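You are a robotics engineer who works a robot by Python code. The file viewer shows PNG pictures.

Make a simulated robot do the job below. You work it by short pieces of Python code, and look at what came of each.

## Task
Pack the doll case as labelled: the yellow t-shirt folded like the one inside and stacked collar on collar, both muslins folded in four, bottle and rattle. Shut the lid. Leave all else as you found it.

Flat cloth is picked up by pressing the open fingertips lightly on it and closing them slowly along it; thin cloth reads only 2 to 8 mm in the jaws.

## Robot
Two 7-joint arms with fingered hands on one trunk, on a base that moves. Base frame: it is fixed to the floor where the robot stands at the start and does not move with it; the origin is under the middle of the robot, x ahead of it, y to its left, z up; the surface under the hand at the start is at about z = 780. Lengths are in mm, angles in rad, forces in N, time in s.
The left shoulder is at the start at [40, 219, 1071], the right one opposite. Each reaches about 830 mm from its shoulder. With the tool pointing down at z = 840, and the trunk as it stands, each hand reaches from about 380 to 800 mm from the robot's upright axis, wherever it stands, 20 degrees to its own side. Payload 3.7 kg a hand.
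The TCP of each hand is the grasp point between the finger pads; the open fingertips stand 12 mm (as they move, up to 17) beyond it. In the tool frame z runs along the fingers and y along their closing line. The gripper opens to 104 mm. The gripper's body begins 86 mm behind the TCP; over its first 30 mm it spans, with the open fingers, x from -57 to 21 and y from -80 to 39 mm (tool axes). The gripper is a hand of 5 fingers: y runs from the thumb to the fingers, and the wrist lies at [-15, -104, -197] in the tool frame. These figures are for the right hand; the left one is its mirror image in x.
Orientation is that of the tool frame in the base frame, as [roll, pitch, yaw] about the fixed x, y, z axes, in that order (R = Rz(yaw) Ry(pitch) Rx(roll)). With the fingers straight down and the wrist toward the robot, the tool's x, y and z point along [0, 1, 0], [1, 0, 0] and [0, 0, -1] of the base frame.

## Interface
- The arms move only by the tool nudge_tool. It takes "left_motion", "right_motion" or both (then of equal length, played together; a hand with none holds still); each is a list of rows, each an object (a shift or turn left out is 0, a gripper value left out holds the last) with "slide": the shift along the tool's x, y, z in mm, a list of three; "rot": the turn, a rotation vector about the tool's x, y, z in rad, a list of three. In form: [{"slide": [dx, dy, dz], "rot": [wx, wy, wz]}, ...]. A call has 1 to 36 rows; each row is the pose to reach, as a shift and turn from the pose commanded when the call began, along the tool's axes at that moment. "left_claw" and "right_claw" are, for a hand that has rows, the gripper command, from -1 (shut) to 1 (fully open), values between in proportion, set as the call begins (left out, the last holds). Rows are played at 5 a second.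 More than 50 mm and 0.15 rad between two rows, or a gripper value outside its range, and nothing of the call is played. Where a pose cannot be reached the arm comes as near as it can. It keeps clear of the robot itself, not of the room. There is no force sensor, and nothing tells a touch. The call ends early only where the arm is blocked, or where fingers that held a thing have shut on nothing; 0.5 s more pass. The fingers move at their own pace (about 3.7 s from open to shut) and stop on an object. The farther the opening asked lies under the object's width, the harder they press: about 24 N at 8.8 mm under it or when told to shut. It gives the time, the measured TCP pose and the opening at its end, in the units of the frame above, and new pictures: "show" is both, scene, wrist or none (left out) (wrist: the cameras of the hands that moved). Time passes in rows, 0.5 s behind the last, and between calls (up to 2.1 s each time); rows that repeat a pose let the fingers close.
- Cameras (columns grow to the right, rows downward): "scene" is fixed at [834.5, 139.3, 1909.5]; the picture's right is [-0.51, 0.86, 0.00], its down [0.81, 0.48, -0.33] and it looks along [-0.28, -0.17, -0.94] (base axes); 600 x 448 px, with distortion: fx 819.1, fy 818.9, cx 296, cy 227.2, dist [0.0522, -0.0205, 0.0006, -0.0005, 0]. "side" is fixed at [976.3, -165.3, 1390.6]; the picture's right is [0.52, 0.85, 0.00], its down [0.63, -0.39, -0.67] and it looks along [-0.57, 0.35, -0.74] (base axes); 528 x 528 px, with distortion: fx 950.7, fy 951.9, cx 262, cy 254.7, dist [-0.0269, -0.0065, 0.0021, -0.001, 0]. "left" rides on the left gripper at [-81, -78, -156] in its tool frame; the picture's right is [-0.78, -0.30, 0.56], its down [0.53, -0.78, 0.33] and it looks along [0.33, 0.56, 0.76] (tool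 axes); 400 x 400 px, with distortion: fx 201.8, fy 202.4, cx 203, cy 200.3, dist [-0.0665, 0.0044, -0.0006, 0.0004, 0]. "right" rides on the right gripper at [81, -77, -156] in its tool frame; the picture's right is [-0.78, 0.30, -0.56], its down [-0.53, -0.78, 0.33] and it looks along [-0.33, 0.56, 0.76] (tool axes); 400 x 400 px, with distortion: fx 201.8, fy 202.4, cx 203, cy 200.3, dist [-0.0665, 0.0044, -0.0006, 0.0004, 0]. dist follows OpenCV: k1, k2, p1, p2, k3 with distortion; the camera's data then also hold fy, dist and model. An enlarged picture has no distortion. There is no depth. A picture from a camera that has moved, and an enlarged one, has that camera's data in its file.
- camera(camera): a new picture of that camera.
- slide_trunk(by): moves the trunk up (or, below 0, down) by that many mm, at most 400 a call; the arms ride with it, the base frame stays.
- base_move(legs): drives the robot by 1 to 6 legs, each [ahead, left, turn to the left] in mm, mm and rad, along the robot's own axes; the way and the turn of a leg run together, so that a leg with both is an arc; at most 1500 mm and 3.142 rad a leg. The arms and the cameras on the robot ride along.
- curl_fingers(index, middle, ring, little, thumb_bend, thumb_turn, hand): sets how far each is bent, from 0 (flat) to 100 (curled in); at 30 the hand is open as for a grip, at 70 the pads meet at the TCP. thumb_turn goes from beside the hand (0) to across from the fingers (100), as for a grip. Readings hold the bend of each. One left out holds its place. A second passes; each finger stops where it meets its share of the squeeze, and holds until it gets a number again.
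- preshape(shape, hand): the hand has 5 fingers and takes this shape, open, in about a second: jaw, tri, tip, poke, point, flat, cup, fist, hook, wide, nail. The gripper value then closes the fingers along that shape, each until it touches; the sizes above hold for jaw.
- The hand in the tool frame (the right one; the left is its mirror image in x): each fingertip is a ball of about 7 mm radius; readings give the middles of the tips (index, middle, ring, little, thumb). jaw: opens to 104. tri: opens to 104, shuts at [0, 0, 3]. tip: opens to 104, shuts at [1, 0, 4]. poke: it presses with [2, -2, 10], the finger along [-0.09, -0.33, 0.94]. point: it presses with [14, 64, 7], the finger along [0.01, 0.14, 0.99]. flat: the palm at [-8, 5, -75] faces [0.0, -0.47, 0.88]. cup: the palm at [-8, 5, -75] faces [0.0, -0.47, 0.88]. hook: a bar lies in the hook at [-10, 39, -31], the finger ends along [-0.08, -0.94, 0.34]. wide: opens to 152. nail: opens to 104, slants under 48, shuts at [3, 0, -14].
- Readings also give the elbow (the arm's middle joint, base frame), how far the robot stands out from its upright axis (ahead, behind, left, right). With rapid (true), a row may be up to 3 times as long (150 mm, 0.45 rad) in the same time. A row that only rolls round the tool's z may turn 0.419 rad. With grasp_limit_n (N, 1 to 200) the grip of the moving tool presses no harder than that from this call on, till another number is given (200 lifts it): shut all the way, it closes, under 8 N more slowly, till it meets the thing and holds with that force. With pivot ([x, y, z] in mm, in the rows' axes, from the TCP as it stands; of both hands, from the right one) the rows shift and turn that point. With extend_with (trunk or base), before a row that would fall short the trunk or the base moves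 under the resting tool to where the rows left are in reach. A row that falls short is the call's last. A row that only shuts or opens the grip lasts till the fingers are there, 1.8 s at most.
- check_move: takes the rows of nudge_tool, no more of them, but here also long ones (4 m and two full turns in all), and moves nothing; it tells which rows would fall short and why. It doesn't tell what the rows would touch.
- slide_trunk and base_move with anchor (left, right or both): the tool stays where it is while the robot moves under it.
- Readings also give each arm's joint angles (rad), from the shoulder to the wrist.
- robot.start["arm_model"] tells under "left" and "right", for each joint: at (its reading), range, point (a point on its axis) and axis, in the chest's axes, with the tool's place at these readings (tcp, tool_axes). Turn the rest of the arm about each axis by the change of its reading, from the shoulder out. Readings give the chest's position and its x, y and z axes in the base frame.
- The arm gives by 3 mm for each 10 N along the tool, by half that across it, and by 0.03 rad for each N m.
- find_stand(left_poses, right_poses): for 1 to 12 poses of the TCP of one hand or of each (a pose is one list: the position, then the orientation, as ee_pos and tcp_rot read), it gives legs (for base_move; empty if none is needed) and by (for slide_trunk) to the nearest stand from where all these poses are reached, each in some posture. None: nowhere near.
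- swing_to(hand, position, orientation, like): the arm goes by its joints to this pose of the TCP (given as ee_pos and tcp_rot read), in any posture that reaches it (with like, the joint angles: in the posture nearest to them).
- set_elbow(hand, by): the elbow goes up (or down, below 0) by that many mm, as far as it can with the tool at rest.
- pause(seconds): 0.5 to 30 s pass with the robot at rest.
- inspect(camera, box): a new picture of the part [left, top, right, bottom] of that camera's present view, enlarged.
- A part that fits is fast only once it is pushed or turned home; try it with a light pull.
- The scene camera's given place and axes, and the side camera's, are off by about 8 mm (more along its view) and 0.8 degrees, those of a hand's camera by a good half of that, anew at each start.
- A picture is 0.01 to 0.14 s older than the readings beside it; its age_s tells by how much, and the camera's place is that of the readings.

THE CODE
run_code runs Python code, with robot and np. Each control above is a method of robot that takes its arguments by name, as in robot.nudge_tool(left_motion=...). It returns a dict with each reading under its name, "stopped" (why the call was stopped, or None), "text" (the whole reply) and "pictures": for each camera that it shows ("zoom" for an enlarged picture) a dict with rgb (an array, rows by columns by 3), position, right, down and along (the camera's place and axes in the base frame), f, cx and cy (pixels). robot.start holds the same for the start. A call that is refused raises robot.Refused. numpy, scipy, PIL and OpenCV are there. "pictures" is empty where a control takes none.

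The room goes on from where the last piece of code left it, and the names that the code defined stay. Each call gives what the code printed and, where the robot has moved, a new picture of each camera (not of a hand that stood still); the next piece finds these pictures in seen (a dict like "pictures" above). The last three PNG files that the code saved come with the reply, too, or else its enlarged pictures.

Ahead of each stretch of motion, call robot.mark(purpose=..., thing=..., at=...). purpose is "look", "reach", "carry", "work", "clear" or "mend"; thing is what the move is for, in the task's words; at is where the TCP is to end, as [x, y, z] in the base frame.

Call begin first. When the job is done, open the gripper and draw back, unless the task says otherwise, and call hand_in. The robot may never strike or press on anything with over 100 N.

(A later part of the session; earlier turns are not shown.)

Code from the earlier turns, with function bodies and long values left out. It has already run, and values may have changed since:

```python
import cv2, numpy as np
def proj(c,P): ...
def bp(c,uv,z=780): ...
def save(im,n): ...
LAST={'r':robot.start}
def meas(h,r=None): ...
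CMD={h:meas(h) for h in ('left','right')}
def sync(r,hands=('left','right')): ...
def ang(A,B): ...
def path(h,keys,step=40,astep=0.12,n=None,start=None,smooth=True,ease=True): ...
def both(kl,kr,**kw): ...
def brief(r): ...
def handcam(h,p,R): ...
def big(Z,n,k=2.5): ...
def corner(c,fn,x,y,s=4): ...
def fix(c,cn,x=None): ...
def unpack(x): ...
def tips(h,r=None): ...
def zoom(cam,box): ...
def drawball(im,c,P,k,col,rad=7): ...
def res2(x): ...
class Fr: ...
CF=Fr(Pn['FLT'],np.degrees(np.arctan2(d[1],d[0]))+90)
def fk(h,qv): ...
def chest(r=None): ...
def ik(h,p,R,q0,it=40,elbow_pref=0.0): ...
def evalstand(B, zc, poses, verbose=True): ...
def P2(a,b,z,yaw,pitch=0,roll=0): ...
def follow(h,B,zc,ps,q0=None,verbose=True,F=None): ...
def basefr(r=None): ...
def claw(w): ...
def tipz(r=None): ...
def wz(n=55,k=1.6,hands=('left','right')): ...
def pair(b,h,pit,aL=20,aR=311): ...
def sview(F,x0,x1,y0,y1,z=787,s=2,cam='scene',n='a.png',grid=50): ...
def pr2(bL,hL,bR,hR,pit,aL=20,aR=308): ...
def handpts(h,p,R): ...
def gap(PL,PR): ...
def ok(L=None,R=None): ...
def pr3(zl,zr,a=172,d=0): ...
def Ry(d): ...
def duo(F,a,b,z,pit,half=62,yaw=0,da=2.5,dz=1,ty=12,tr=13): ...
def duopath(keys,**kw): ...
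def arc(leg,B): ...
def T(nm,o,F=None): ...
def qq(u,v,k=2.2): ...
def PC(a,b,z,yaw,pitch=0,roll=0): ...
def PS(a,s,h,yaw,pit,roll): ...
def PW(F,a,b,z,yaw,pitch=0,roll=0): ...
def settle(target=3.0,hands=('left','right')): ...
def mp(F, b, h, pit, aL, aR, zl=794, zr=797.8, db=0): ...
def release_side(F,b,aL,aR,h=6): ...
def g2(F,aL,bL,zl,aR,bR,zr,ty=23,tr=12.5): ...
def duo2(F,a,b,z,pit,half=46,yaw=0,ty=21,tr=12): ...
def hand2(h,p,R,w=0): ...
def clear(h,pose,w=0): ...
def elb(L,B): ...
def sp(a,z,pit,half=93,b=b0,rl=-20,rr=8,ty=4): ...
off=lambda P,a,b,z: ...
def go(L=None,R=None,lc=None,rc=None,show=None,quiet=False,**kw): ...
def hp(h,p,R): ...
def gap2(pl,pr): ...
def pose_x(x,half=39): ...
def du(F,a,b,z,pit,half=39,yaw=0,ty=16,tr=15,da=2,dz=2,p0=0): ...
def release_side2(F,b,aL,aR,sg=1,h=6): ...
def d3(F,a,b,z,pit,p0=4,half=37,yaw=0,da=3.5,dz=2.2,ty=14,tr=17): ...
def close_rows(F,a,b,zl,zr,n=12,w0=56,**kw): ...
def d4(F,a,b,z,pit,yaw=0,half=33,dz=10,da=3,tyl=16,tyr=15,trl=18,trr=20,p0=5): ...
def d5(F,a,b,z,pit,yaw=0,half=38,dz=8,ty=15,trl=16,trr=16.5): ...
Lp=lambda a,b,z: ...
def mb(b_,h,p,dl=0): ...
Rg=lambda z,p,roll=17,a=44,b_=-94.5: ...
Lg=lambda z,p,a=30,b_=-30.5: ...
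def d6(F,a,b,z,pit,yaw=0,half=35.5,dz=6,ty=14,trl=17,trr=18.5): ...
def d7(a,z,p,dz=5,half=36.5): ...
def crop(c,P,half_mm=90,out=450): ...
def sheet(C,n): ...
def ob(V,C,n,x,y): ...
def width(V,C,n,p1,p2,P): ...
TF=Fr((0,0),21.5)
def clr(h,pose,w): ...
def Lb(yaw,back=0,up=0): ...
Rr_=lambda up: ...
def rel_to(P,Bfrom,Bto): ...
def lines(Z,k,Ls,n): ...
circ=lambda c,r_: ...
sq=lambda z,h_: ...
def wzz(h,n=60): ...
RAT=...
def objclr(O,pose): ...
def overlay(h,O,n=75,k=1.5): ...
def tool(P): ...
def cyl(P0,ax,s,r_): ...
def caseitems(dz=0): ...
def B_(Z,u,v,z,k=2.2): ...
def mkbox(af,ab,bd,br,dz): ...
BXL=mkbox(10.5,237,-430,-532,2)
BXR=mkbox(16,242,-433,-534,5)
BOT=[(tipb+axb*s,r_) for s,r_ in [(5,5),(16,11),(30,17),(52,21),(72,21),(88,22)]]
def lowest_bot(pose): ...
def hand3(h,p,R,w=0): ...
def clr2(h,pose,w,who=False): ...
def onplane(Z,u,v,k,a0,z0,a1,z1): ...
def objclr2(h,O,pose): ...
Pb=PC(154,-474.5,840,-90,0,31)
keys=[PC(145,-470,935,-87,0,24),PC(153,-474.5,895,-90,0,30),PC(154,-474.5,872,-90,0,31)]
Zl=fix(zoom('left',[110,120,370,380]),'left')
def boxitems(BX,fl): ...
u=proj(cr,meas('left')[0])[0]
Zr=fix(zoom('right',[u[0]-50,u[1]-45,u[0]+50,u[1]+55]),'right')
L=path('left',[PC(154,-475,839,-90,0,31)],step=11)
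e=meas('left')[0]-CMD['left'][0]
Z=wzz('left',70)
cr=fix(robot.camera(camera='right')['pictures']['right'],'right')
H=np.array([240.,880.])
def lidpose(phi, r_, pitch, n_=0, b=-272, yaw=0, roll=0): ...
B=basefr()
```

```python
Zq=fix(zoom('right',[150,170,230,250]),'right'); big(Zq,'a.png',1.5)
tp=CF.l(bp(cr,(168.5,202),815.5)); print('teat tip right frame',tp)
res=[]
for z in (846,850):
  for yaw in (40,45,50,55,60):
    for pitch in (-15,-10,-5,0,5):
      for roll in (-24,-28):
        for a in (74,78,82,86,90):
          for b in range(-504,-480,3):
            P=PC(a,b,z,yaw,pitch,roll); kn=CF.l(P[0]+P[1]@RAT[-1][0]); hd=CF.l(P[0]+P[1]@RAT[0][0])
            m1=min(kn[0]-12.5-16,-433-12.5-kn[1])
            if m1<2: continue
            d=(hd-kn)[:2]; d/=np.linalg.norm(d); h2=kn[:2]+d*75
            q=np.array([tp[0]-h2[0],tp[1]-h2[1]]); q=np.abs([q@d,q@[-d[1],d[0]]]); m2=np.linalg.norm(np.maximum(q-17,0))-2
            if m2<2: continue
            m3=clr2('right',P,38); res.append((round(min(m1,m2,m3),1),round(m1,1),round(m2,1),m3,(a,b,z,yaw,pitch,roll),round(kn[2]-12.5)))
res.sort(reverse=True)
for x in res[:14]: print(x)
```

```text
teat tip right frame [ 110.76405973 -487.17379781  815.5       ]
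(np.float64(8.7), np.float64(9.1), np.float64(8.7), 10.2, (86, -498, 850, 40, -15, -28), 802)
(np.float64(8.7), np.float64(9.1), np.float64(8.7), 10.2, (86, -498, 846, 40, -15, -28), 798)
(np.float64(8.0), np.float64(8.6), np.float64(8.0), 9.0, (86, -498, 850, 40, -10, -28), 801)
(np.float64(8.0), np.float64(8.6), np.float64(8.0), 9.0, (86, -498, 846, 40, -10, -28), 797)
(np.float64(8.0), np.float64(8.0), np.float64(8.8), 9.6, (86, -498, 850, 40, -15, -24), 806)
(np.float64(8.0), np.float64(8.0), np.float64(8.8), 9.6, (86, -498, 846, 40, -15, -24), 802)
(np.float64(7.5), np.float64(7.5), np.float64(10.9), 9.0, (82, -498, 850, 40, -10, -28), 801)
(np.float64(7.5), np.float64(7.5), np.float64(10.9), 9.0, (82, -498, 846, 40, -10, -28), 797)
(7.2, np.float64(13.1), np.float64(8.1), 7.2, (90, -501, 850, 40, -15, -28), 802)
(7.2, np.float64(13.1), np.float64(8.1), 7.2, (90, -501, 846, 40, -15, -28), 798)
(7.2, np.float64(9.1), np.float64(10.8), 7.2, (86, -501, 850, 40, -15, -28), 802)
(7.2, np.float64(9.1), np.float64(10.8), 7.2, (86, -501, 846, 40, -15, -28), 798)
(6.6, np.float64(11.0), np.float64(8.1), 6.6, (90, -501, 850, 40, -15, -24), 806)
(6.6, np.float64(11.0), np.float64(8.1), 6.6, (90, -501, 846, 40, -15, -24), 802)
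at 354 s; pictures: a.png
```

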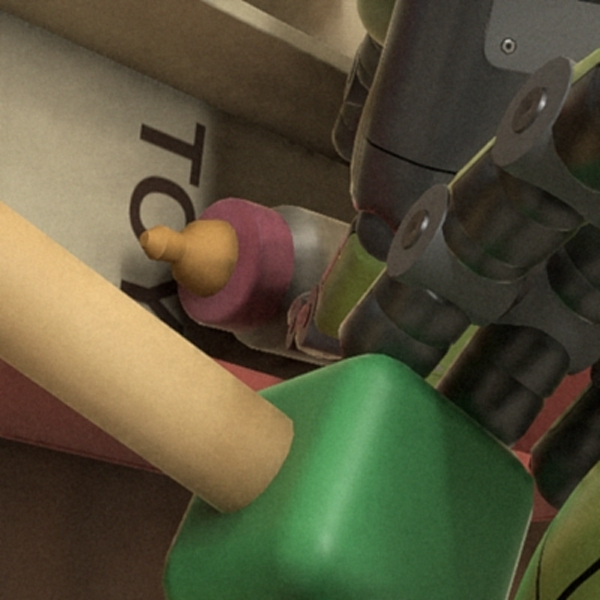

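```python
BOTW=[(np.array([111+s,-488+0.03*s,815.5]),r_) for s,r_ in [(5,5),(18,11),(32,18),(52,21),(72,21),(88,22)]]
def botclr(pose,w):
    P,rr=hand3('right',pose[0],pose[1],w); Pl=(P-CF.w(0,0,0))@CF.R
    return round(min((np.linalg.norm(Pl-c_,axis=1)-rr-r_).min() for c_,r_ in BOTW),1)
for c_ in [(85,-498,845,40,-15,-28),(85,-498,840,40,-15,-24),(84,-498,836,40,-15,-21),(84,-499,836,37,-15,-21),(84,-498,838,40,-10,-22),(84,-498,832,40,-15,-18)]:
    P=PC(*c_); kn=CF.l(P[0]+P[1]@RAT[-1][0]); hd=CF.l(P[0]+P[1]@RAT[0][0]); print(c_,clr2('right',P,38,True),botclr(P,38),objclr2('right',RAT,P),'knob',kn.round(0),'head',hd.round(0))
Pr=PC(84,-498,838,40,-14,-22)
L0=follow('right',B,1069,[PC(70,-530,960,55,-7,-18),Pr],F=CF); print([TF.l(B.w(*(x[2][3]+[3,0,1069]))).round(0) for x in L0])
```

```text
(85, -498, 845, 40, -15, -28) {'front': 17.3, 'back': 92.4, 'right': 10.2, 'd2': 10.0, 'lid': 100.0} 12.3 {'front': 8.1, 'back': 132.4, 'right': 7.8, 'd2': 10.6, 'lid': 145.5} knob [  37. -456.  809.] head [  88. -504.  836.]
(85, -498, 840, 40, -15, -24) {'front': 17.7, 'back': 89.7, 'right': 9.6, 'd2': 9.0, 'lid': 97.7} 7.7 {'front': 7.4, 'back': 132.9, 'right': 8.2, 'd2': 8.0, 'lid': 147.3} knob [  36. -453.  808.] head [  87. -504.  831.]
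(84, -498, 836, 40, -15, -21) {'front': 17.2, 'back': 89.1, 'right': 9.1, 'd2': 8.6, 'lid': 97.1} 3.8 {'front': 6.0, 'back': 134.3, 'right': 8.5, 'd2': 6.2, 'lid': 149.9} knob [  35. -452.  808.] head [  86. -503.  827.]
(84, -499, 836, 37, -15, -21) {'front': 16.9, 'back': 88.5, 'right': 9.6, 'd2': 10.8, 'lid': 96.5} 4.4 {'front': 8.5, 'back': 134.6, 'right': 7.4, 'd2': 4.6, 'lid': 150.2} knob [  37. -450.  808.] head [  85. -505.  827.]
(84, -498, 838, 40, -10, -22) {'front': 12.7, 'back': 92.8, 'right': 8.0, 'd2': 11.8, 'lid': 100.7} 7.6 {'front': 8.1, 'back': 133.6, 'right': 8.9, 'd2': 5.1, 'lid': 148.6} knob [  37. -451.  808.] head [  86. -503.  829.]
(84, -498, 832, 40, -15, -18) {'front': 18.0, 'back': 87.5, 'right': 8.5, 'd2': 8.7, 'lid': 95.6} -0.0 {'front': 5.8, 'back': 134.7, 'right': 8.9, 'd2': 4.5, 'lid': 151.5} knob [  34. -450.  807.] head [  85. -503.  822.]
r [  70. -530.  960.] err 0.0 marg 0.69 reach 508 [ 1.6   0.29 -1.3   1.31  1.32 -1.28 -0.22] el [ 348. -291. 1085.] wr [ 511.  -60. 1164.]
r [  84. -498.  838.] err 0.0 marg 0.48 reach 535 [ 1.47  0.08 -1.48  1.14  1.04 -1.26  0.09] el [ 355. -223. 1039.] wr [ 515.   23. 1046.]
[array([  445., -1335.,  1085.]), array([  475., -1274.,  1039.])]
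at 354 s; pictures: none, as the robot has not moved
```

```python
kl=[PC(150,-474,880,-90,0,31),PC(148,-465,930,-82,2,27),PC(158,-380,1010,-45,10,13),PC(180,-275,1055,0,20,0)]
L=path('left',kl,step=32,astep=0.11)
Pr=PC(85,-498,839,40,-13,-23)
kr=[PC(55,-545,975,58,-5,-18),PC(80,-503,930,44,-11,-22),PC(85,-498,885,40,-13,-23)]
R=path('right',kr,n=len(L)-7)
R=[CMD['right']]*7+R
for P,Q in zip(L,R): print(CF.l(P[0]).round(0),clr2('left',P,38),'|',CF.l(Q[0]).round(0),clr2('right',Q,31),min(objclr2('right',RAT,Q).values()),'gap',round(gap2(P,Q)[0]))
ok(L,R)
```

```text
[ 152. -475.  854.] 3.7 | [  29. -582.  985.] 93.1 80.6 gap 85
[ 150. -474.  884.] 15.4 | [  29. -582.  985.] 93.1 80.6 gap 75
[ 148. -469.  914.] 39.5 | [  29. -582.  985.] 93.1 80.6 gap 73
[ 148. -462.  938.] 58.0 | [  29. -582.  985.] 93.1 80.6 gap 73
[ 148. -452.  955.] 53.2 | [  29. -582.  985.] 93.1 80.6 gap 81
[ 150. -439.  969.] 48.3 | [  29. -582.  985.] 93.1 80.6 gap 91
[ 151. -425.  981.] 43.4 | [  29. -582.  985.] 93.1 80.6 gap 104
[ 153. -410.  992.] 38.7 | [  33. -577.  985.] 91.7 78.5 gap 113
[ 155. -395. 1001.] 34.3 | [  40. -567.  983.] 88.2 72.5 gap 118
[ 158. -381. 1009.] 30.3 | [  47. -557.  980.] 84.2 65.4 gap 120
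[ 160. -367. 1017.] 28.7 | [  54. -547.  976.] 79.9 58.0 gap 117
[ 163. -354. 1025.] 27.9 | [  60. -536.  970.] 75.1 49.9 gap 114
[ 166. -340. 1032.] 27.5 | [  67. -524.  961.] 68.9 39.0 gap 103
[ 169. -326. 1039.] 27.7 | [  74. -513.  949.] 60.8 26.1 gap 91
[ 172. -311. 1045.] 28.2 | [  79. -505.  935.] 49.0 13.6 gap 80
[ 175. -297. 1050.] 27.3 | [  82. -500.  917.] 33.5 4.3 gap 79
[ 178. -282. 1053.] 26.3 | [  84. -498.  896.] 18.3 7.0 gap 89
[ 180. -275. 1055.] 25.2 | [  85. -498.  885.] 13.8 8.1 gap 97
at 354 s; pictures: scene, side
```

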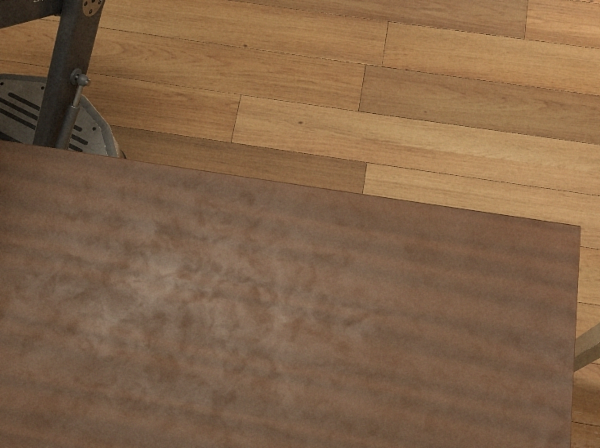

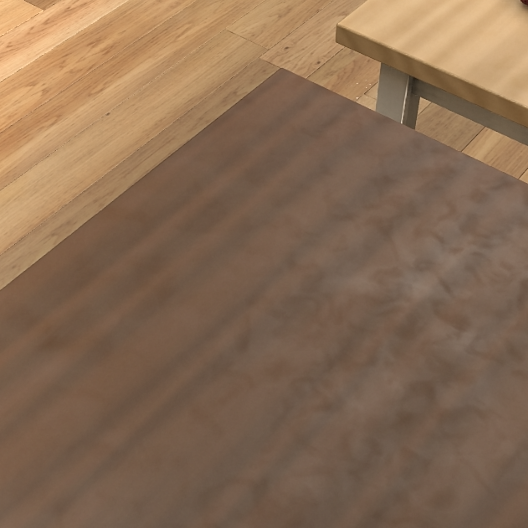

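```python
kr=[PC(60,-543,977,57,-5,-18),PC(87,-501,938,42,-12,-22),PC(86,-498,882,40,-13,-23)]
R=[CMD['right']]*7+path('right',kr,n=len(L)-7)
print([min(objclr2('right',RAT,Q).values()) for Q in R[-6:]], min(gap2(P,Q)[0] for P,Q in zip(L,R)))
ok(L,R)
robot.mark(purpose='carry',thing='rattle',at=[float(x) for x in Pr[0]])
r=go(L,R)
Zr=fix(zoom('right',[40,100,300,360]),'right')
def boxitems2(BX,fl):
    af=BX['front'][0][1]; ab=BX['back'][0][0]; br=BX['right'][1][1]; bd=BX['d2'][1][0]; zt=BX['front'][2][1]; zd=BX['d2'][2][1]
    S=lambda *Q:[CF.w(*q) for q in Q]
    return [(S((af,-380,zt),(af,br,zt),(ab,br,zt),(ab,-380,zt)),(0,255,255)),(S((af,bd,zd),(ab,bd,zd)),(255,255,0)),(S((af,bd,fl),(ab,bd,fl),(ab,br,fl),(af,br,fl),(af,bd,fl)),(0,255,0))]
lines(Zr,2,boxitems2(BXR,795),'r2.png')
```

```text
[41.9, 32.1, 22.5, 10.2, 8.4, 7.7] 65.2095975816789
t=358.2 stopped=None
 left: [1194.3 -517.3 1054.6] err=[-0.7  0.9 -0.4] aerr=0.007 w=37.4 q=[1.262, 0.517, -0.555, 1.529, 0.463, -1.569, 0.545] el=[848.1, -422.1, 1001.9]
 right: [1144.8 -752.8  882.5] err=[-0.5  2.3  0.5] aerr=0.006 w=31.4 q=[1.504, 0.086, -1.396, 1.192, 1.016, -1.346, 0.079] el=[910.7, -1013.9, 1054.1]
 base [545.0, -798.3, 0.028] chest [549.1, -796.2, 1070.8]
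at 358 s; pictures: scene, right, left, side, r2.png
```

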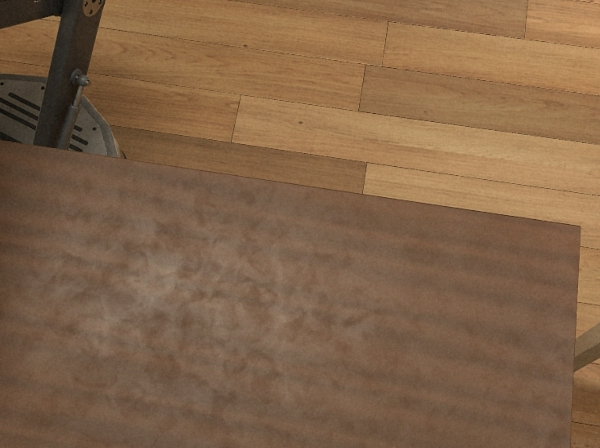

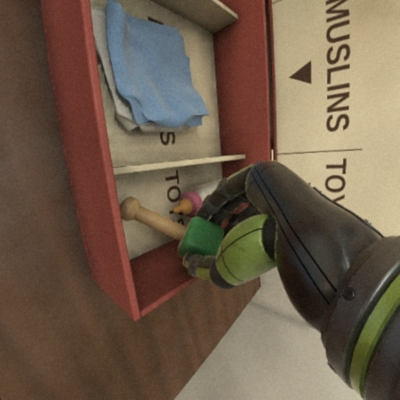

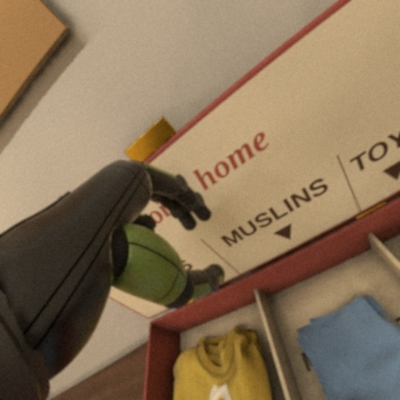

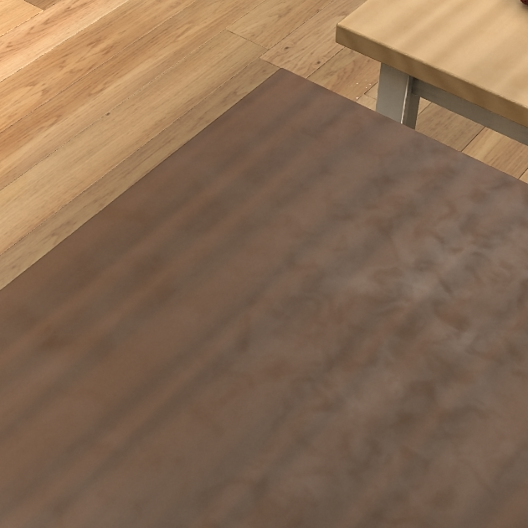

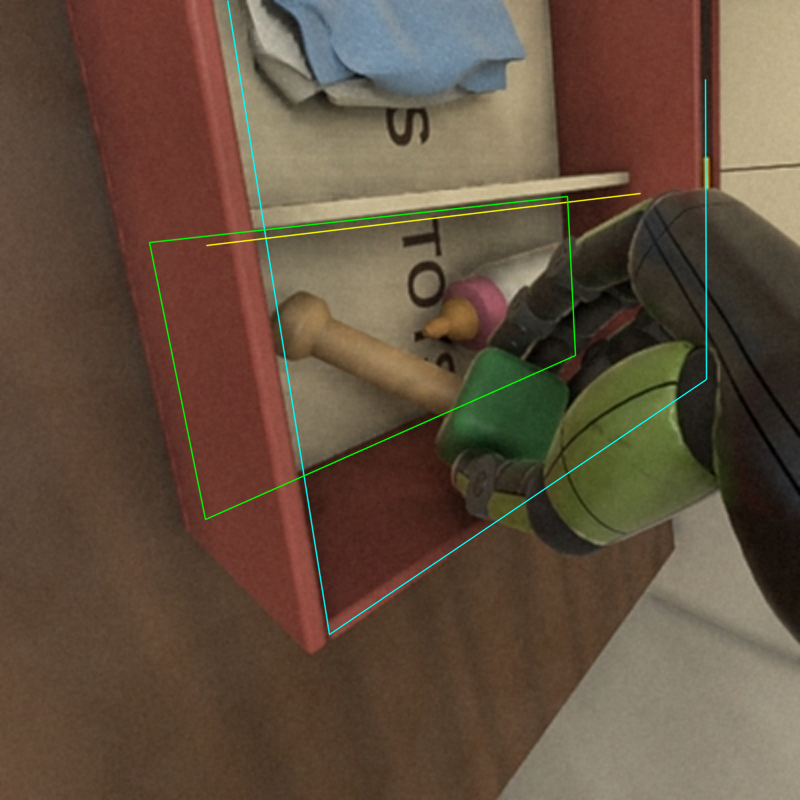

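```python
Pr=PC(84,-497.5,838,40,-13,-23)
R=path('right',[Pr],step=13); ok(None,R)
r=go(None,R)
e=meas('right')[0]-CMD['right'][0]
if np.linalg.norm(e)<4.5:
    robot.mark(purpose='clear',thing='rattle',at=[float(x) for x in CMD['right'][0]])
    r=go(None,[CMD['right']]*2,rc=claw(41))
wz(80,1.4,hands=('right',))
```

```text
t=359.6 stopped=None
 left: [1194.3 -517.3 1054.5] err=[-0.7  0.9 -0.5] aerr=0.007 w=37.4 q=[1.262, 0.517, -0.555, 1.529, 0.463, -1.569, 0.545] el=[848.1, -422.1, 1001.9]
 right: [1143.5 -753.6  839.7] err=[0.3 1.4 1.7] aerr=0.004 w=30.1 q=[1.431, 0.093, -1.426, 1.199, 0.958, -1.288, 0.103] el=[908.0, -1016.0, 1030.0]
 base [545.0, -798.3, 0.028] chest [549.1, -796.2, 1070.8]
t=360.8 stopped=None
 left: [1194.4 -517.2 1054.5] err=[-0.6  1.  -0.5] aerr=0.007 w=37.4 q=[1.262, 0.518, -0.555, 1.531, 0.463, -1.569, 0.545] el=[848.1, -422.1, 1001.9]
 right: [1143.  -753.9  837.8] err=[-0.2  1.1 -0.2] aerr=0.004 w=41.0 q=[1.428, 0.094, -1.428, 1.201, 0.955, -1.288, 0.106] el=[908.0, -1016.0, 1028.9]
 base [545.0, -798.4, 0.028] chest [549.4, -796.5, 1070.8]
at 361 s; pictures: scene, right, side, right.png
```

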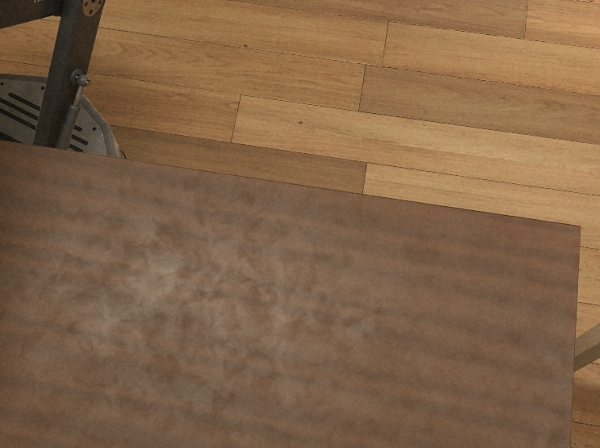

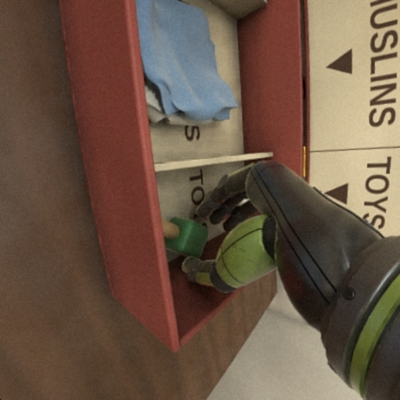

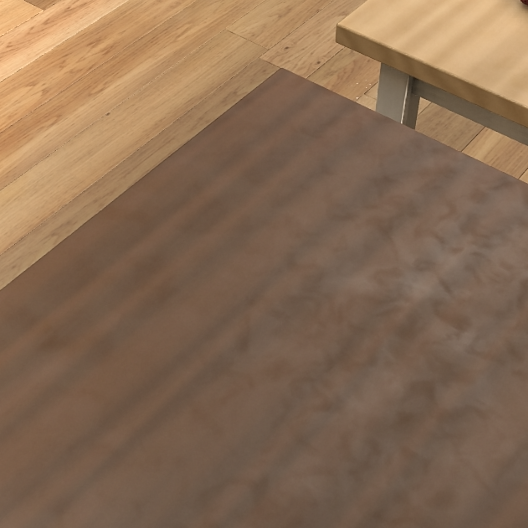

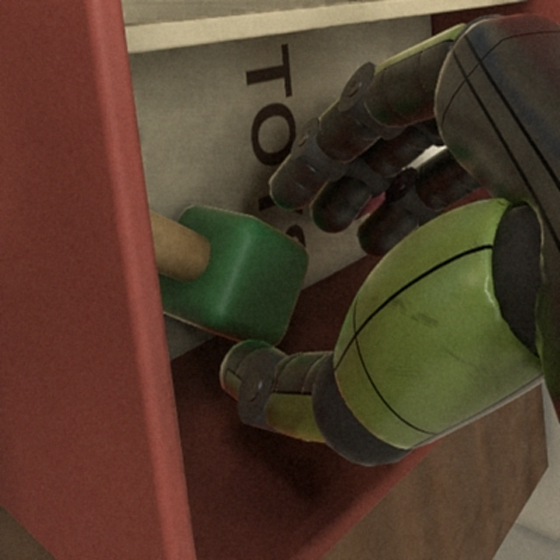

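```python
Zt=fix(zoom('left',[110,100,200,190]),'left'); big(Zt,'a.png',1.6)
Zs=fix(zoom('left',[150,280,290,400]),'left'); big(Zs,'b.png',1.6)
Zm=fix(zoom('right',[120,0,260,140]),'right'); big(Zm,'c.png',1.6)
```

```text
at 361 s; pictures: a.png, b.png, c.png
```

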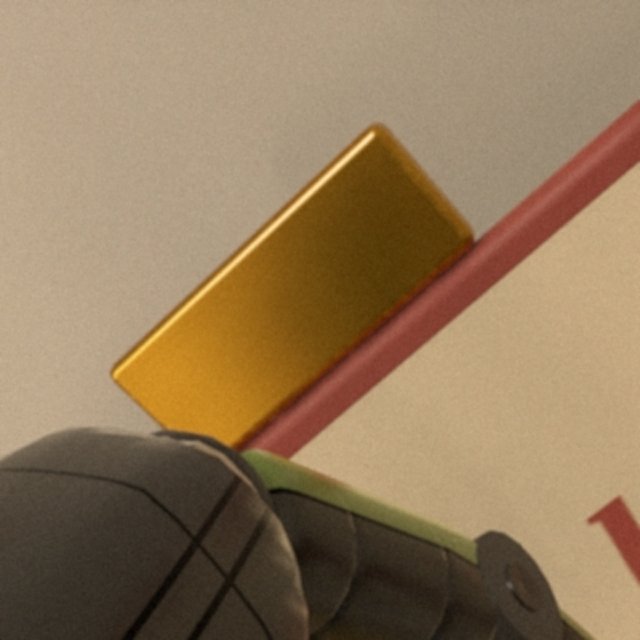

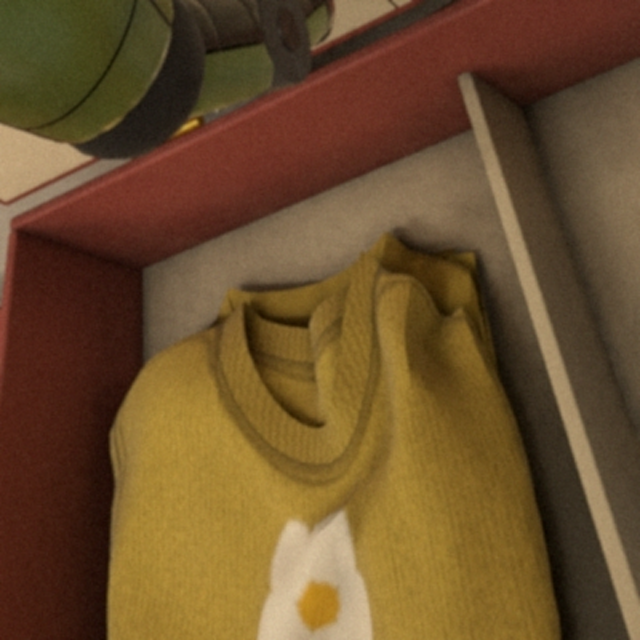

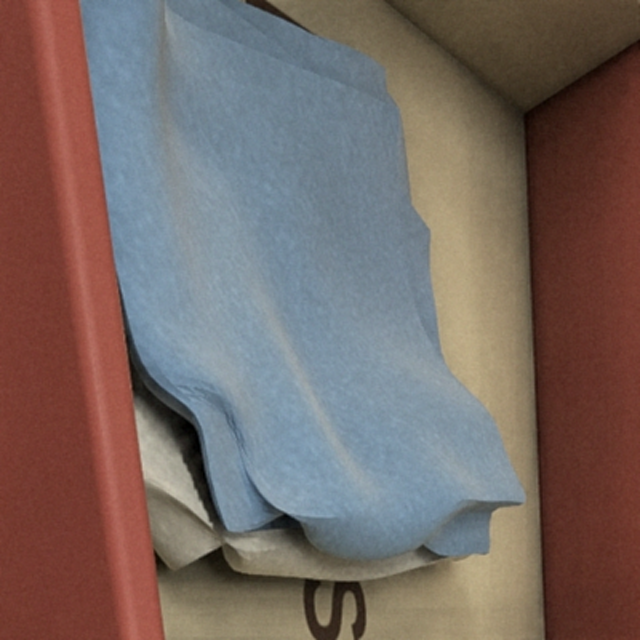

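```python
cl0=fix(robot.camera(camera='left')['pictures']['left'],'left'); Zp0=fix(zoom('left',[0,0,120,120]),'left')
robot.mark(purpose='clear',thing='rattle',at=[float(x) for x in CMD['right'][0]+[0,0,120]])
r=robot.slide_trunk(by=120); sync(r); brief(r)
Zt1=fix(zoom('left',[120,170,260,310]),'left'); big(Zt1,'a.png',1.6)
Zp1=fix(zoom('left',[0,0,200,200]),'left')
save(np.hstack([Zp0['rgb'],Zp1['rgb']]),'b.png')
big(fix(zoom('right',[120,160,260,300]),'right'),'c.png',1.6)
```

```text
t=362.9 stopped=None
 left: [1194.5 -516.9 1174.4] err=[0. 0. 0.] aerr=0.000 w=37.4 q=[1.264, 0.518, -0.557, 1.536, 0.457, -1.576, 0.552] el=[848.2, -421.0, 1121.9]
 right: [1143.4 -753.4  957.1] err=[0. 0. 0.] aerr=0.000 w=41.6 q=[1.44, 0.096, -1.445, 1.206, 0.969, -1.279, 0.115] el=[909.0, -1017.0, 1151.0]
 base [545.0, -798.3, 0.028] chest [551.0, -796.2, 1189.9]
at 363 s; pictures: scene, right, left, side, a.png, b.png, c.png
```

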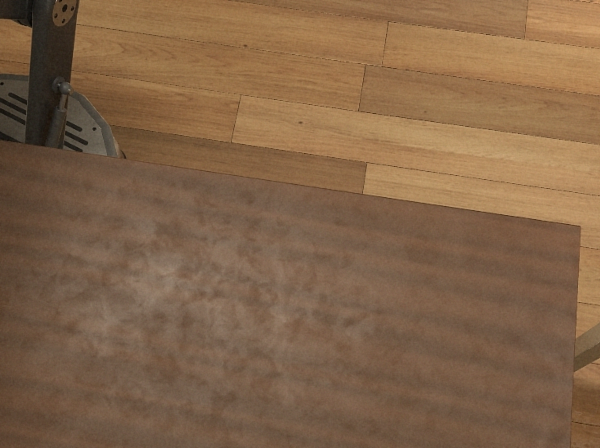

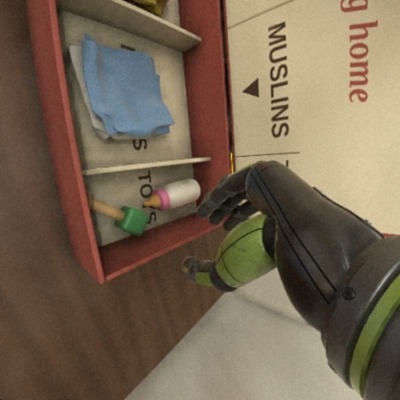

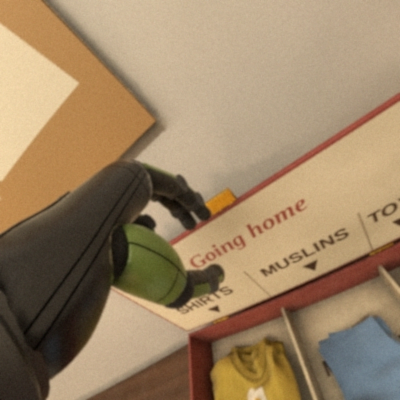

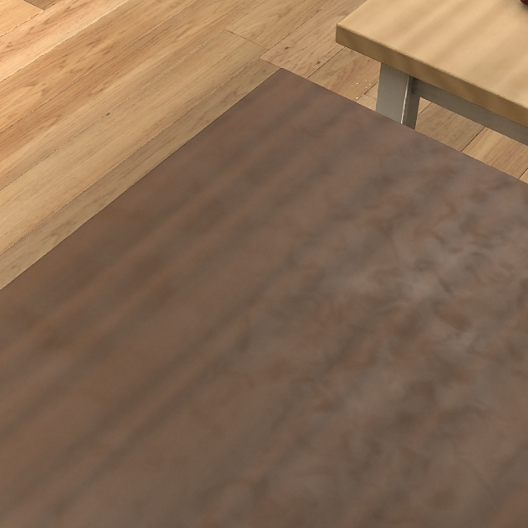

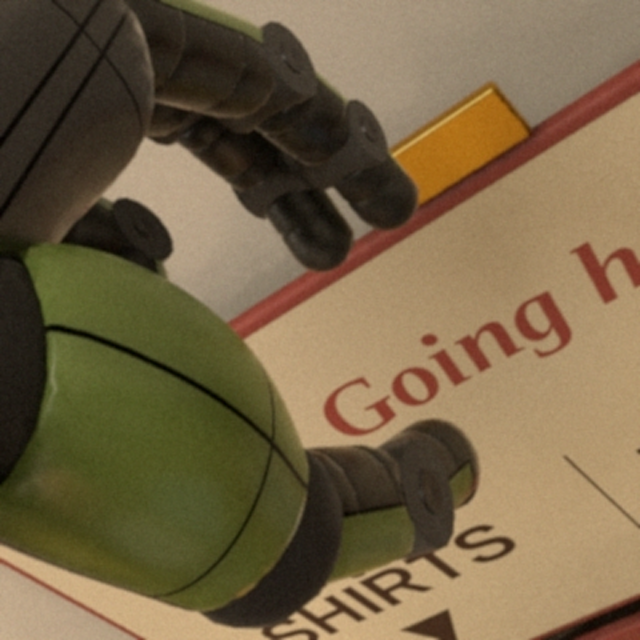

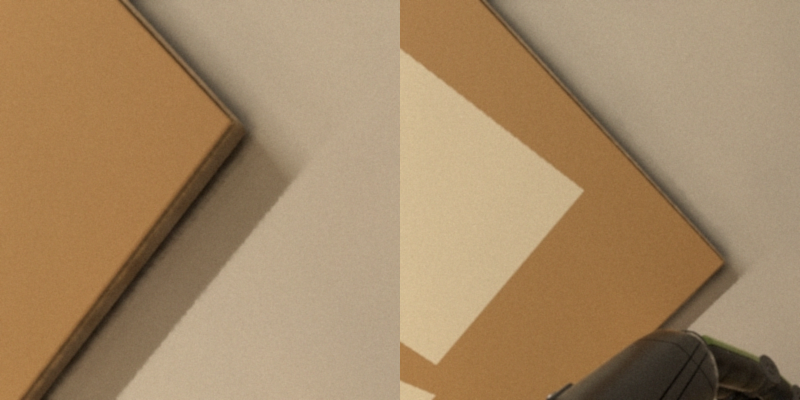

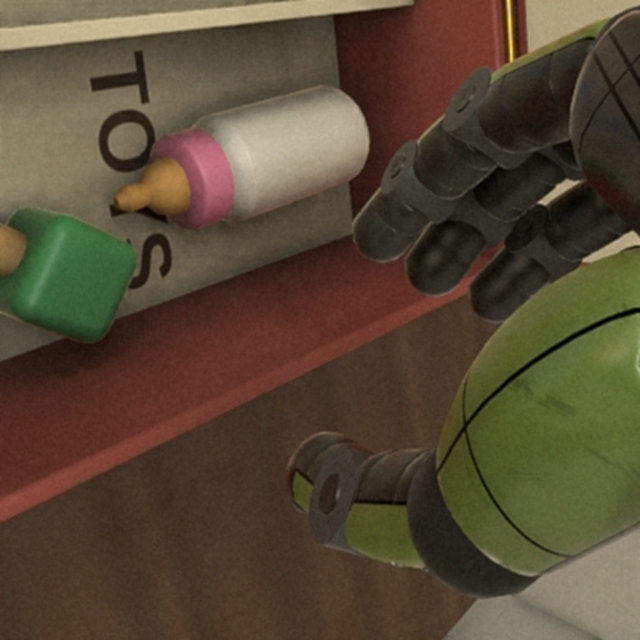

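```python
A=T('tab TR',[(Zt,qq(378,124,1.6)),(Zt1,qq(493,86,1.6))])
A2=T('tab root R',[(Zt,qq(473,241,1.6)),(Zt1,qq(530,134,1.6))])
A3=T('board corner',[(Zp0,(235,121)),(Zp1,(324,263))]); print(TF.l(A3))
for nm,u,v in [('tab TL',112,375),('TR',378,124),('root R',473,241),('root L',238,447),('label edge',640,160),('label edge',292,457),('lid edge',640,98)]:
    print(nm,onplane(Zt,u,v,1.6,243,884,CF.l(A)[0],CF.l(A)[2]))
Zh=fix(zoom('right',[190,120,270,200]),'right'); big(Zh,'a.png',1.6)
Zh2=fix(zoom('left',[160,280,240,360]),'left'); big(Zh2,'b.png',1.6)
Zh3=fix(zoom('left',[320,210,400,290]),'left'); big(Zh3,'c.png',1.6)
```

```text
tab TR [ 279.3 -297.  1137.2] [0.4 0.4]
tab root R [ 276.5 -296.4 1116.5] [0.5 0.5]
board corner [ 318.3 -277.2 1252.5] [0.8 0.8]
[1057.42721874 -947.47606148 1252.5       ]
tab TL [ 279.2 -237.8 1137. ]
TR [ 279.3 -297.5 1137.2]
root R [ 276.3 -297.  1116.6]
root L [ 276.3 -244.5 1116.4]
label edge [ 275.3 -324.2 1109.8]
label edge [ 275.3 -250.2 1109.7]
lid edge [ 276.3 -329.5 1116.3]
at 363 s; pictures: a.png, b.png, c.png
```

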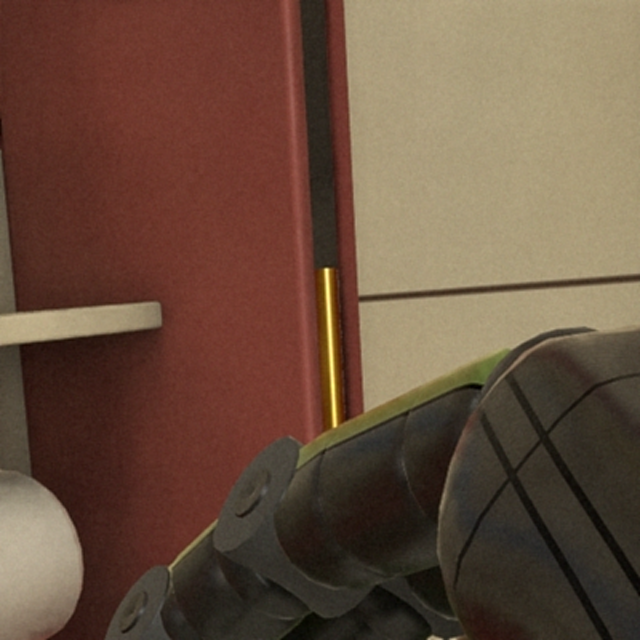

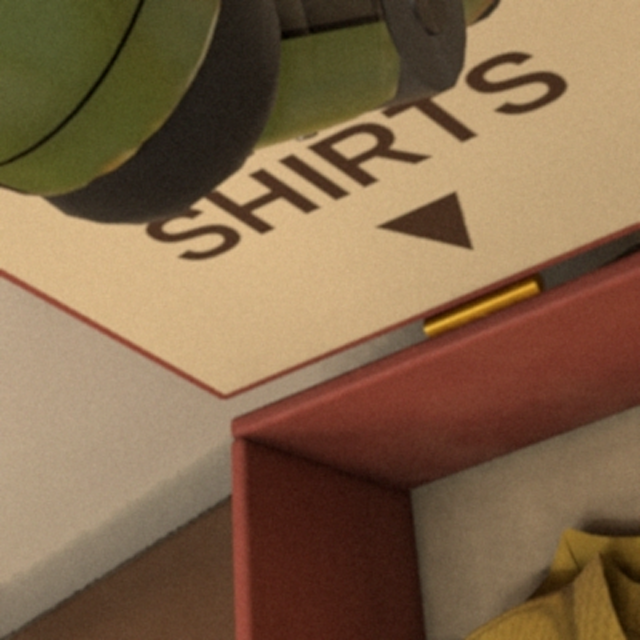

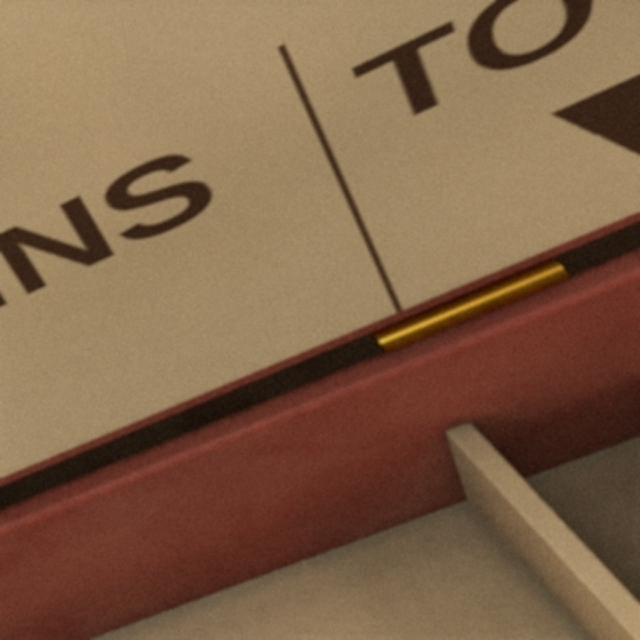

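```python
T('hinge R, left end',[(Zh3,qq(380,343,1.6)),(Zh,qq(327,268,1.6))])
T('hinge R left-left',[(Zh3,qq(380,343,1.6)),(cl0,(357.5,217))])
T('back left corner',[(Zh2,qq(233,422,1.6)),(Zs,qq(13,221,1.6))])
T('d1 top end',[(fix(robot.camera(camera='left')['pictures']['left'],'left'),(283.5,309)),(Zs,qq(465,75,1.6))])
for z in (875,879,883):
    print(z,[B_(Zh3,380,343,z,1.6),B_(Zh3,565,268,z,1.6),B_(Zh2,426,328,z,1.6),B_(Zh2,540,285,z,1.6)],'corner',B_(Zh2,233,422,z,1.6),'lid BL',B_(Zh2,227,399,z+3,1.6),'R:',B_(Zh,327,268,z+3,1.6))
print(tips('left')); print(LAST['r']['left_fingertips'])
```

```text
hinge R, left end [ 239.7 -416.9  887.2] [1.1 1.1]
hinge R left-left [ 241.4 -417.1  882.2] [0.5 0.5]
back left corner [238.9   5.4 871.9] [0.1 0.1]
d1 top end [ 225.1 -231.2  852.6] [0.1 0.1]
875 [array([ 244.8, -417.8]), array([ 244.9, -458.7]), array([242.2, -74.5]), array([ 241.6, -116. ])] corner [237.6   2.7] lid BL [243.3   2.4] R: [ 253.5 -417.7]
879 [array([ 243. , -417.2]), array([ 243.1, -457.6]), array([240.5, -77.2]), array([ 239.9, -118.3])] corner [236.   -0.8] lid BL [241.6  -1. ] R: [ 247.7 -417.8]
883 [array([ 241.3, -416.5]), array([ 241.4, -456.6]), array([238.8, -79.9]), array([ 238.2, -120.6])] corner [234.3  -4.2] lid BL [239.9  -4.5] R: [ 242.  -417.9]
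[[1222.06717773 -521.09433971 1180.06288147]
 [1217.71350709 -502.79050882 1179.51031771]
 [1164.69175901 -496.36979441 1223.09424429]
 [1160.01179504 -487.37807548 1229.78654792]
 [1170.62365845 -522.29630365 1162.39540833]]
[[-9.4, 26.6, 3.7], [9.4, 25.7, 3.9], [25.7, -7.1, -54.5], [35.4, -7.5, -61.8], [-0.7, -27.1, 2.9]]
at 363 s; pictures: none, as the robot has not moved
```

```python
H=np.array([242.,881.]); W=24
def lp(phi):
    pit=np.interp(phi,[-3,0,98],[62,62,16]); dl=np.radians(pit-(90-phi)); g=(W+14)/2
    rth=np.interp(phi,[0,25,55,75,98],[250.5,249,246,239,229])
    return lidpose(phi,rth+3*np.cos(dl)+g*np.sin(dl),pit,n_=1.0,b=-267.5)
def lidco(P,phi):
    q=CF.l(P)[[0,2]]-H; f=np.radians(phi); return np.array([q@[-np.cos(f),np.sin(f)],q@[np.sin(f),np.cos(f)]]).round(1)
for phi in (98,85,70,55,40,25,10,0):
    p,R_=lp(phi); g=(W+14)/2
    Ph,rr=hand3('left',p,R_,W); wall=min(1068-np.array([TF.l(x)[0] for x in Ph])-rr)
    print(phi,CF.l(p).round(0),'fing',lidco(p+R_@[0,g,4],phi),'thumb',lidco(p+R_@[0,-g,3],phi),'wall',round(wall),'low',round((Ph[:,2]-rr).min()))
P0=lp(98)
kl=[PC(225,-271,1176,0,19,0),lidpose(98,276,16,n_=0,b=-267.5),P0]
Pw=PC(-20,-612,975,58,0,-15)
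L,R=both(kl,[PC(45,-550,972,47,-8,-20),Pw],step=20,astep=0.06)
for P,Q in zip(L,R):
    g=19; Ph,rr=hand3('left',*P,30); print(CF.l(P[0]).round(0),'fing',lidco(P[0]+P[1]@[0,g,4],98),'thumb',lidco(P[0]+P[1]@[0,-g,3],98),'wall',round(min(1068-np.array([TF.l(x)[0] for x in Ph])-rr)),'|',CF.l(Q[0]).round(0),clr2('right',Q,42))
Lr=follow('right',B,1189,[Pw],F=CF); print(TF.l(B.w(*(Lr[0][2][3]+[3,0,1189]))).round(0))
arc=[lp(x) for x in np.linspace(98,0,22)]
ok(L+arc[1:],R+[R[-1]]*(len(arc)-1))
follow('left',B,1189,[lp(x) for x in (98,75,50,25,0)],F=CF);
print(min(gap2(P,Pw)[0] for P in arc))
```

```text
98 [ 276. -268. 1118.] fing [243.5  20. ] thumb [229.  -15.1] wall 7 low 1103
85 [ 222. -267. 1123.] fing [244.9  20.3] thumb [234.7 -16.3] wall 66 low 1106
70 [ 159. -268. 1113.] fing [245.8  20.4] thumb [240.8 -17.3] wall 133 low 1094
55 [ 100. -267. 1086.] fing [245.8  20.1] thumb [246.  -17.9] wall 194 low 1065
40 [  52. -267. 1041.] fing [242.   19.4] thumb [247.5 -18.2] wall 244 low 1018
25 [  19. -268.  986.] fing [238.4  18.4] thumb [249.  -18.1] wall 280 low 961
10 [   1. -268.  925.] fing [234.3  17. ] thumb [249.9 -17.7] wall 299 low 893
0 [  -2. -267.  882.] fing [231.8  15.9] thumb [250.5 -17.2] wall 303 low 833
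[ 189. -273. 1175.] fing [289.2 -75. ] thumb [ 272.4 -109. ] wall 96 | [  79. -504.  960.] 75.1
[ 207. -272. 1176.] fing [292.3 -57.2] thumb [275.7 -91.4] wall 78 | [  69. -520.  965.] 73.2
[ 225. -271. 1176.] fing [294.8 -39.4] thumb [278.4 -73.7] wall 60 | [  57. -535.  970.] 72.9
[ 243. -270. 1174.] fing [295.  -21.3] thumb [279.1 -55.9] wall 41 | [  45. -551.  972.] 73.7
[ 260. -269. 1169.] fing [292.5  -3.4] thumb [277.1 -38.2] wall 23 | [  31. -565.  973.] 75.6
[ 276. -268. 1161.] fing [286.5  13.6] thumb [271.5 -21.3] wall 7 | [  17. -579.  974.] 78.8
[ 280. -267. 1145.] fing [270.5  20.1] thumb [256. -15.] wall 2 | [   3. -593.  975.] 83.4
[ 278. -267. 1127.] fing [252.5  20.7] thumb [238.  -14.4] wall 4 | [ -12. -606.  975.] 89.8
[ 276. -268. 1118.] fing [243.5  20. ] thumb [229.  -15.1] wall 6 | [ -20. -612.  975.] 94.1
r [ -20. -612.  975.] err 0.0 marg 0.95 reach 402 [ 1.28  0.76 -1.26  1.84  1.26 -1.05 -0.21] el [ 273. -424. 1127.] wr [ 438. -186. 1169.]
[  329. -1435.  1127.]
l [ 276. -268. 1118.] err 0.0 marg 0.80 reach 565 [ 1.39  0.39 -0.69  0.92  0.51 -1.21  0.41] el [ 334.  329. 1152.] wr [ 593.  274. 1279.]
l [ 179. -268. 1119.] err 0.0 marg 0.67 reach 438 [ 1.14  0.7  -0.74  1.68  0.44 -1.34  0.77] el [ 273.  413. 1099.] wr [ 470.  254. 1248.]
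l [  83. -267. 1072.] err 0.0 marg 0.67 reach 316 [ 0.81  0.91 -0.76  2.19  0.1  -1.34  1.1 ] el [ 197.  461. 1059.] wr [ 353.  235. 1162.]
l [  19. -268.  986.] err 0.0 marg 0.80 reach 285 [ 0.31  0.93 -0.78  2.3  -0.59 -1.21  1.39] el [ 113.  464. 1002.] wr [ 276.  222. 1032.]
l [  -2. -267.  882.] err 0.0 marg 0.95 reach 374 [ 0.    0.75 -0.79  1.96 -1.34 -1.06  1.86] el [ 54. 425. 948.] wr [251. 218. 882.]
222.65140442601404
at 363 s; pictures: scene, side
```

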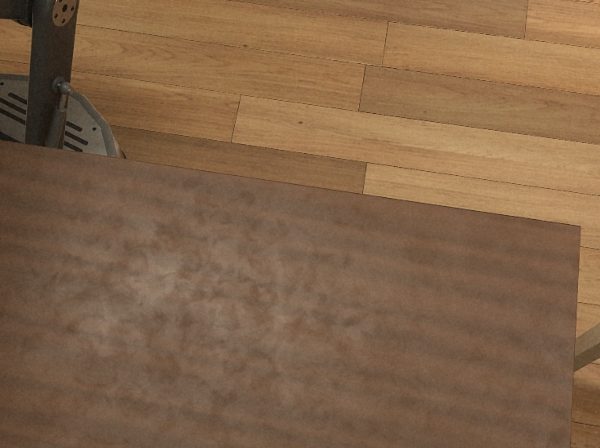

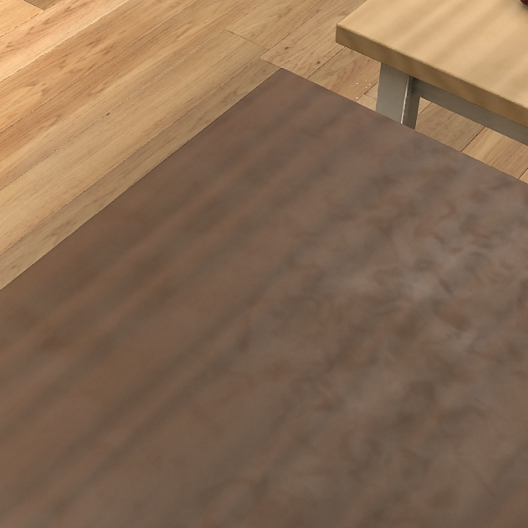

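```python
for c_ in [(70,-615,975,68,0,-15),(100,-610,975,65,-5,-15),(90,-610,975,55,-10,-20),(110,-610,990,60,-12,-20)]:
    Q=PC(*c_); Lr=follow('right',B,1189,[Q],F=CF); Ph,rr=hand3('right',*Q,42); print('   elbow',TF.l(B.w(*(Lr[0][2][3]+[3,0,1189]))).round(0),'max b',round(max(np.array([CF.l(x)[1] for x in Ph])+rr)))
print('now',TF.l(np.array(LAST['r']['right_elbow'])))
for pit in (16,22,26,30):
    for w_ in (22,26):
        dl=np.radians(pit+8); g=(w_+14)/2; P=lidpose(98,255,pit,n_=-1,b=-273); Ph,rr=hand3('left',*P,w_); d=1070-np.array([TF.l(x)[0] for x in Ph])-rr
        print(pit,w_,'wall',d.min().round(1),d.argmin(),'fing',lidco(P[0]+P[1]@[0,g,4],98),'thumb',lidco(P[0]+P[1]@[0,-g,3],98))
```

```text
r [  70. -615.  975.] err 0.0 marg 0.91 reach 507 [ 1.3   0.53 -1.18  1.32  1.49 -1.09 -0.75] el [ 314. -362. 1122.] wr [ 543. -186. 1169.]
   elbow [  389. -1391.  1122.] max b -557
r [ 100. -610.  975.] err 0.0 marg 0.79 reach 537 [ 1.37  0.39 -1.21  1.13  1.43 -1.15 -0.74] el [ 334. -323. 1136.] wr [ 572. -156. 1178.]
   elbow [  422. -1360.  1136.] max b -550
r [  90. -610.  975.] err 0.0 marg 0.81 reach 513 [ 1.41  0.41 -1.32  1.28  1.22 -1.16 -0.41] el [ 334. -327. 1146.] wr [ 542. -123. 1181.]
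   elbow [  420. -1365.  1146.] max b -547
r [ 110. -610.  990.] err 0.0 marg 0.73 reach 539 [ 1.45  0.33 -1.31  1.11  1.31 -1.19 -0.6 ] el [ 343. -304. 1158.] wr [ 568. -120. 1198.]
   elbow [  436. -1346.  1158.] max b -546
now [  473.01782172 -1279.38428173  1151.        ]
16 22 wall 10.8 20 fing [258.7  17.1] thumb [244.9 -16.2]
16 26 wall 9.8 20 fing [259.5  18.9] thumb [244.1 -18.1]
22 22 wall 15.7 20 fing [260.5  16.6] thumb [243.4 -15.1]
22 26 wall 14.7 20 fing [261.5  18.3] thumb [242.4 -16.8]
26 22 wall 19.1 20 fing [261.7  16.2] thumb [242.4 -14.2]
26 26 wall 18.1 20 fing [262.9  17.8] thumb [241.3 -15.9]
30 22 wall 21.4 13 fing [262.9  15.6] thumb [241.6 -13.3]
30 26 wall 20.0 13 fing [264.2  17.2] thumb [240.3 -14.9]
at 363 s; pictures: none, as the robot has not moved
```

```python
def lp(phi,n_=0.5):
    pit=np.interp(phi,[-3,0,98],[62,62,22]); dl=np.radians(pit-(90-phi)); g=(W+14)/2
    rth=np.interp(phi,[0,25,55,75,98],[250.5,249,244,236,225])
    return lidpose(phi,rth+3*np.cos(dl)+g*np.sin(dl),pit,n_=n_,b=-271)
P0=lp(98)
kl=[PC(228,-273,1174,0,21,0),lidpose(98,274,22,n_=0.5,b=-271),P0]
Pw=PC(95,-628,975,63,-5,-15)
L,R=both(kl,[PC(88,-555,970,50,-10,-19),Pw],step=18,astep=0.06)
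for P,Q in zip(L,R):
    g=19; Ph,rr=hand3('left',*P,26); print(CF.l(P[0]).round(0),'fing',lidco(P[0]+P[1]@[0,g,4],98),'thumb',lidco(P[0]+P[1]@[0,-g,3],98),'wall',round(min(1070-np.array([TF.l(x)[0] for x in Ph])-rr)),'|',CF.l(Q[0]).round(0),clr2('right',Q,42))
arc=[lp(x) for x in np.linspace(98,0,22)]
ok(L+arc[1:],R+[R[-1]]*(len(arc)-1))
robot.mark(purpose='reach',thing='lid',at=[float(x) for x in P0[0]])
r=go(L,R,lc=claw(W))
print(r['left_fingertips'],TF.l(np.array(r['right_elbow'])))
wz(50,1.5,hands=('left',))
cr=fix(robot.camera(camera='right')['pictures']['right'],'right'); u=proj(cr,meas('left')[0])[0]; print(u)
if 20<u[0]<380 and 20<u[1]<380: big(zoom('right',[u[0]-25,u[1]-25,u[0]+25,u[1]+25]),'r2.png',1.5)
```

```text
[ 188. -274. 1174.] fing [288.4 -75.8] thumb [ 271.4 -109.8] wall 100 | [  85. -503.  959.] 74.5
[ 204. -273. 1174.] fing [290.7 -59.9] thumb [273.4 -93.8] wall 85 | [  86. -518.  963.] 71.7
[ 220. -273. 1174.] fing [292.9 -44. ] thumb [275.4 -77.7] wall 69 | [  86. -532.  966.] 69.9
[ 236. -273. 1173.] fing [294.4 -28. ] thumb [276.8 -61.7] wall 54 | [  87. -547.  969.] 69.9
[ 252. -272. 1170.] fing [293.5 -12. ] thumb [275.7 -45.6] wall 38 | [  88. -561.  971.] 71.6
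[ 267. -272. 1165.] fing [290.3   3.8] thumb [272.4 -29.8] wall 23 | [  90. -576.  972.] 74.5
[ 280. -271. 1155.] fing [282.9  17.7] thumb [264.8 -15.7] wall 11 | [  91. -591.  973.] 79.6
[ 280. -271. 1139.] fing [267.2  20.3] thumb [249.  -13.1] wall 11 | [  93. -606.  974.] 86.3
[ 278. -271. 1123.] fing [251.1  20.1] thumb [233.  -13.3] wall 13 | [  94. -621.  975.] 94.2
[ 275. -271. 1116.] fing [243.1  19. ] thumb [225.  -14.5] wall 15 | [  95. -628.  975.] 98.6
t=366.0 stopped=None
 left: [1287.8 -496.5 1116.9] err=[-0.1 -0.4  1.2] aerr=0.004 w=23.0 q=[1.276, 0.405, -0.588, 1.094, 0.382, -1.19, 0.442] el=[864.1, -454.0, 1120.0]
 right: [1179.2 -881.4  976.6] err=[ 0.3 -0.4  1.6] aerr=0.006 w=41.6 q=[1.358, 0.459, -1.203, 1.203, 1.422, -1.152, -0.7] el=[883.9, -1131.0, 1135.1]
 base [545.0, -798.3, 0.028] chest [551.2, -797.3, 1189.9]
[[-8.5, 19.4, 4.0], [9.1, 19.4, 3.8], [25.7, -7.1, -54.5], [35.8, -8.6, -60.7], [-0.3, -20.2, 2.6]] [  407.88320091 -1376.25270369  1135.1       ]
[353.50363344  14.63595431]
at 366 s; pictures: scene, right, left, side, left.png
```

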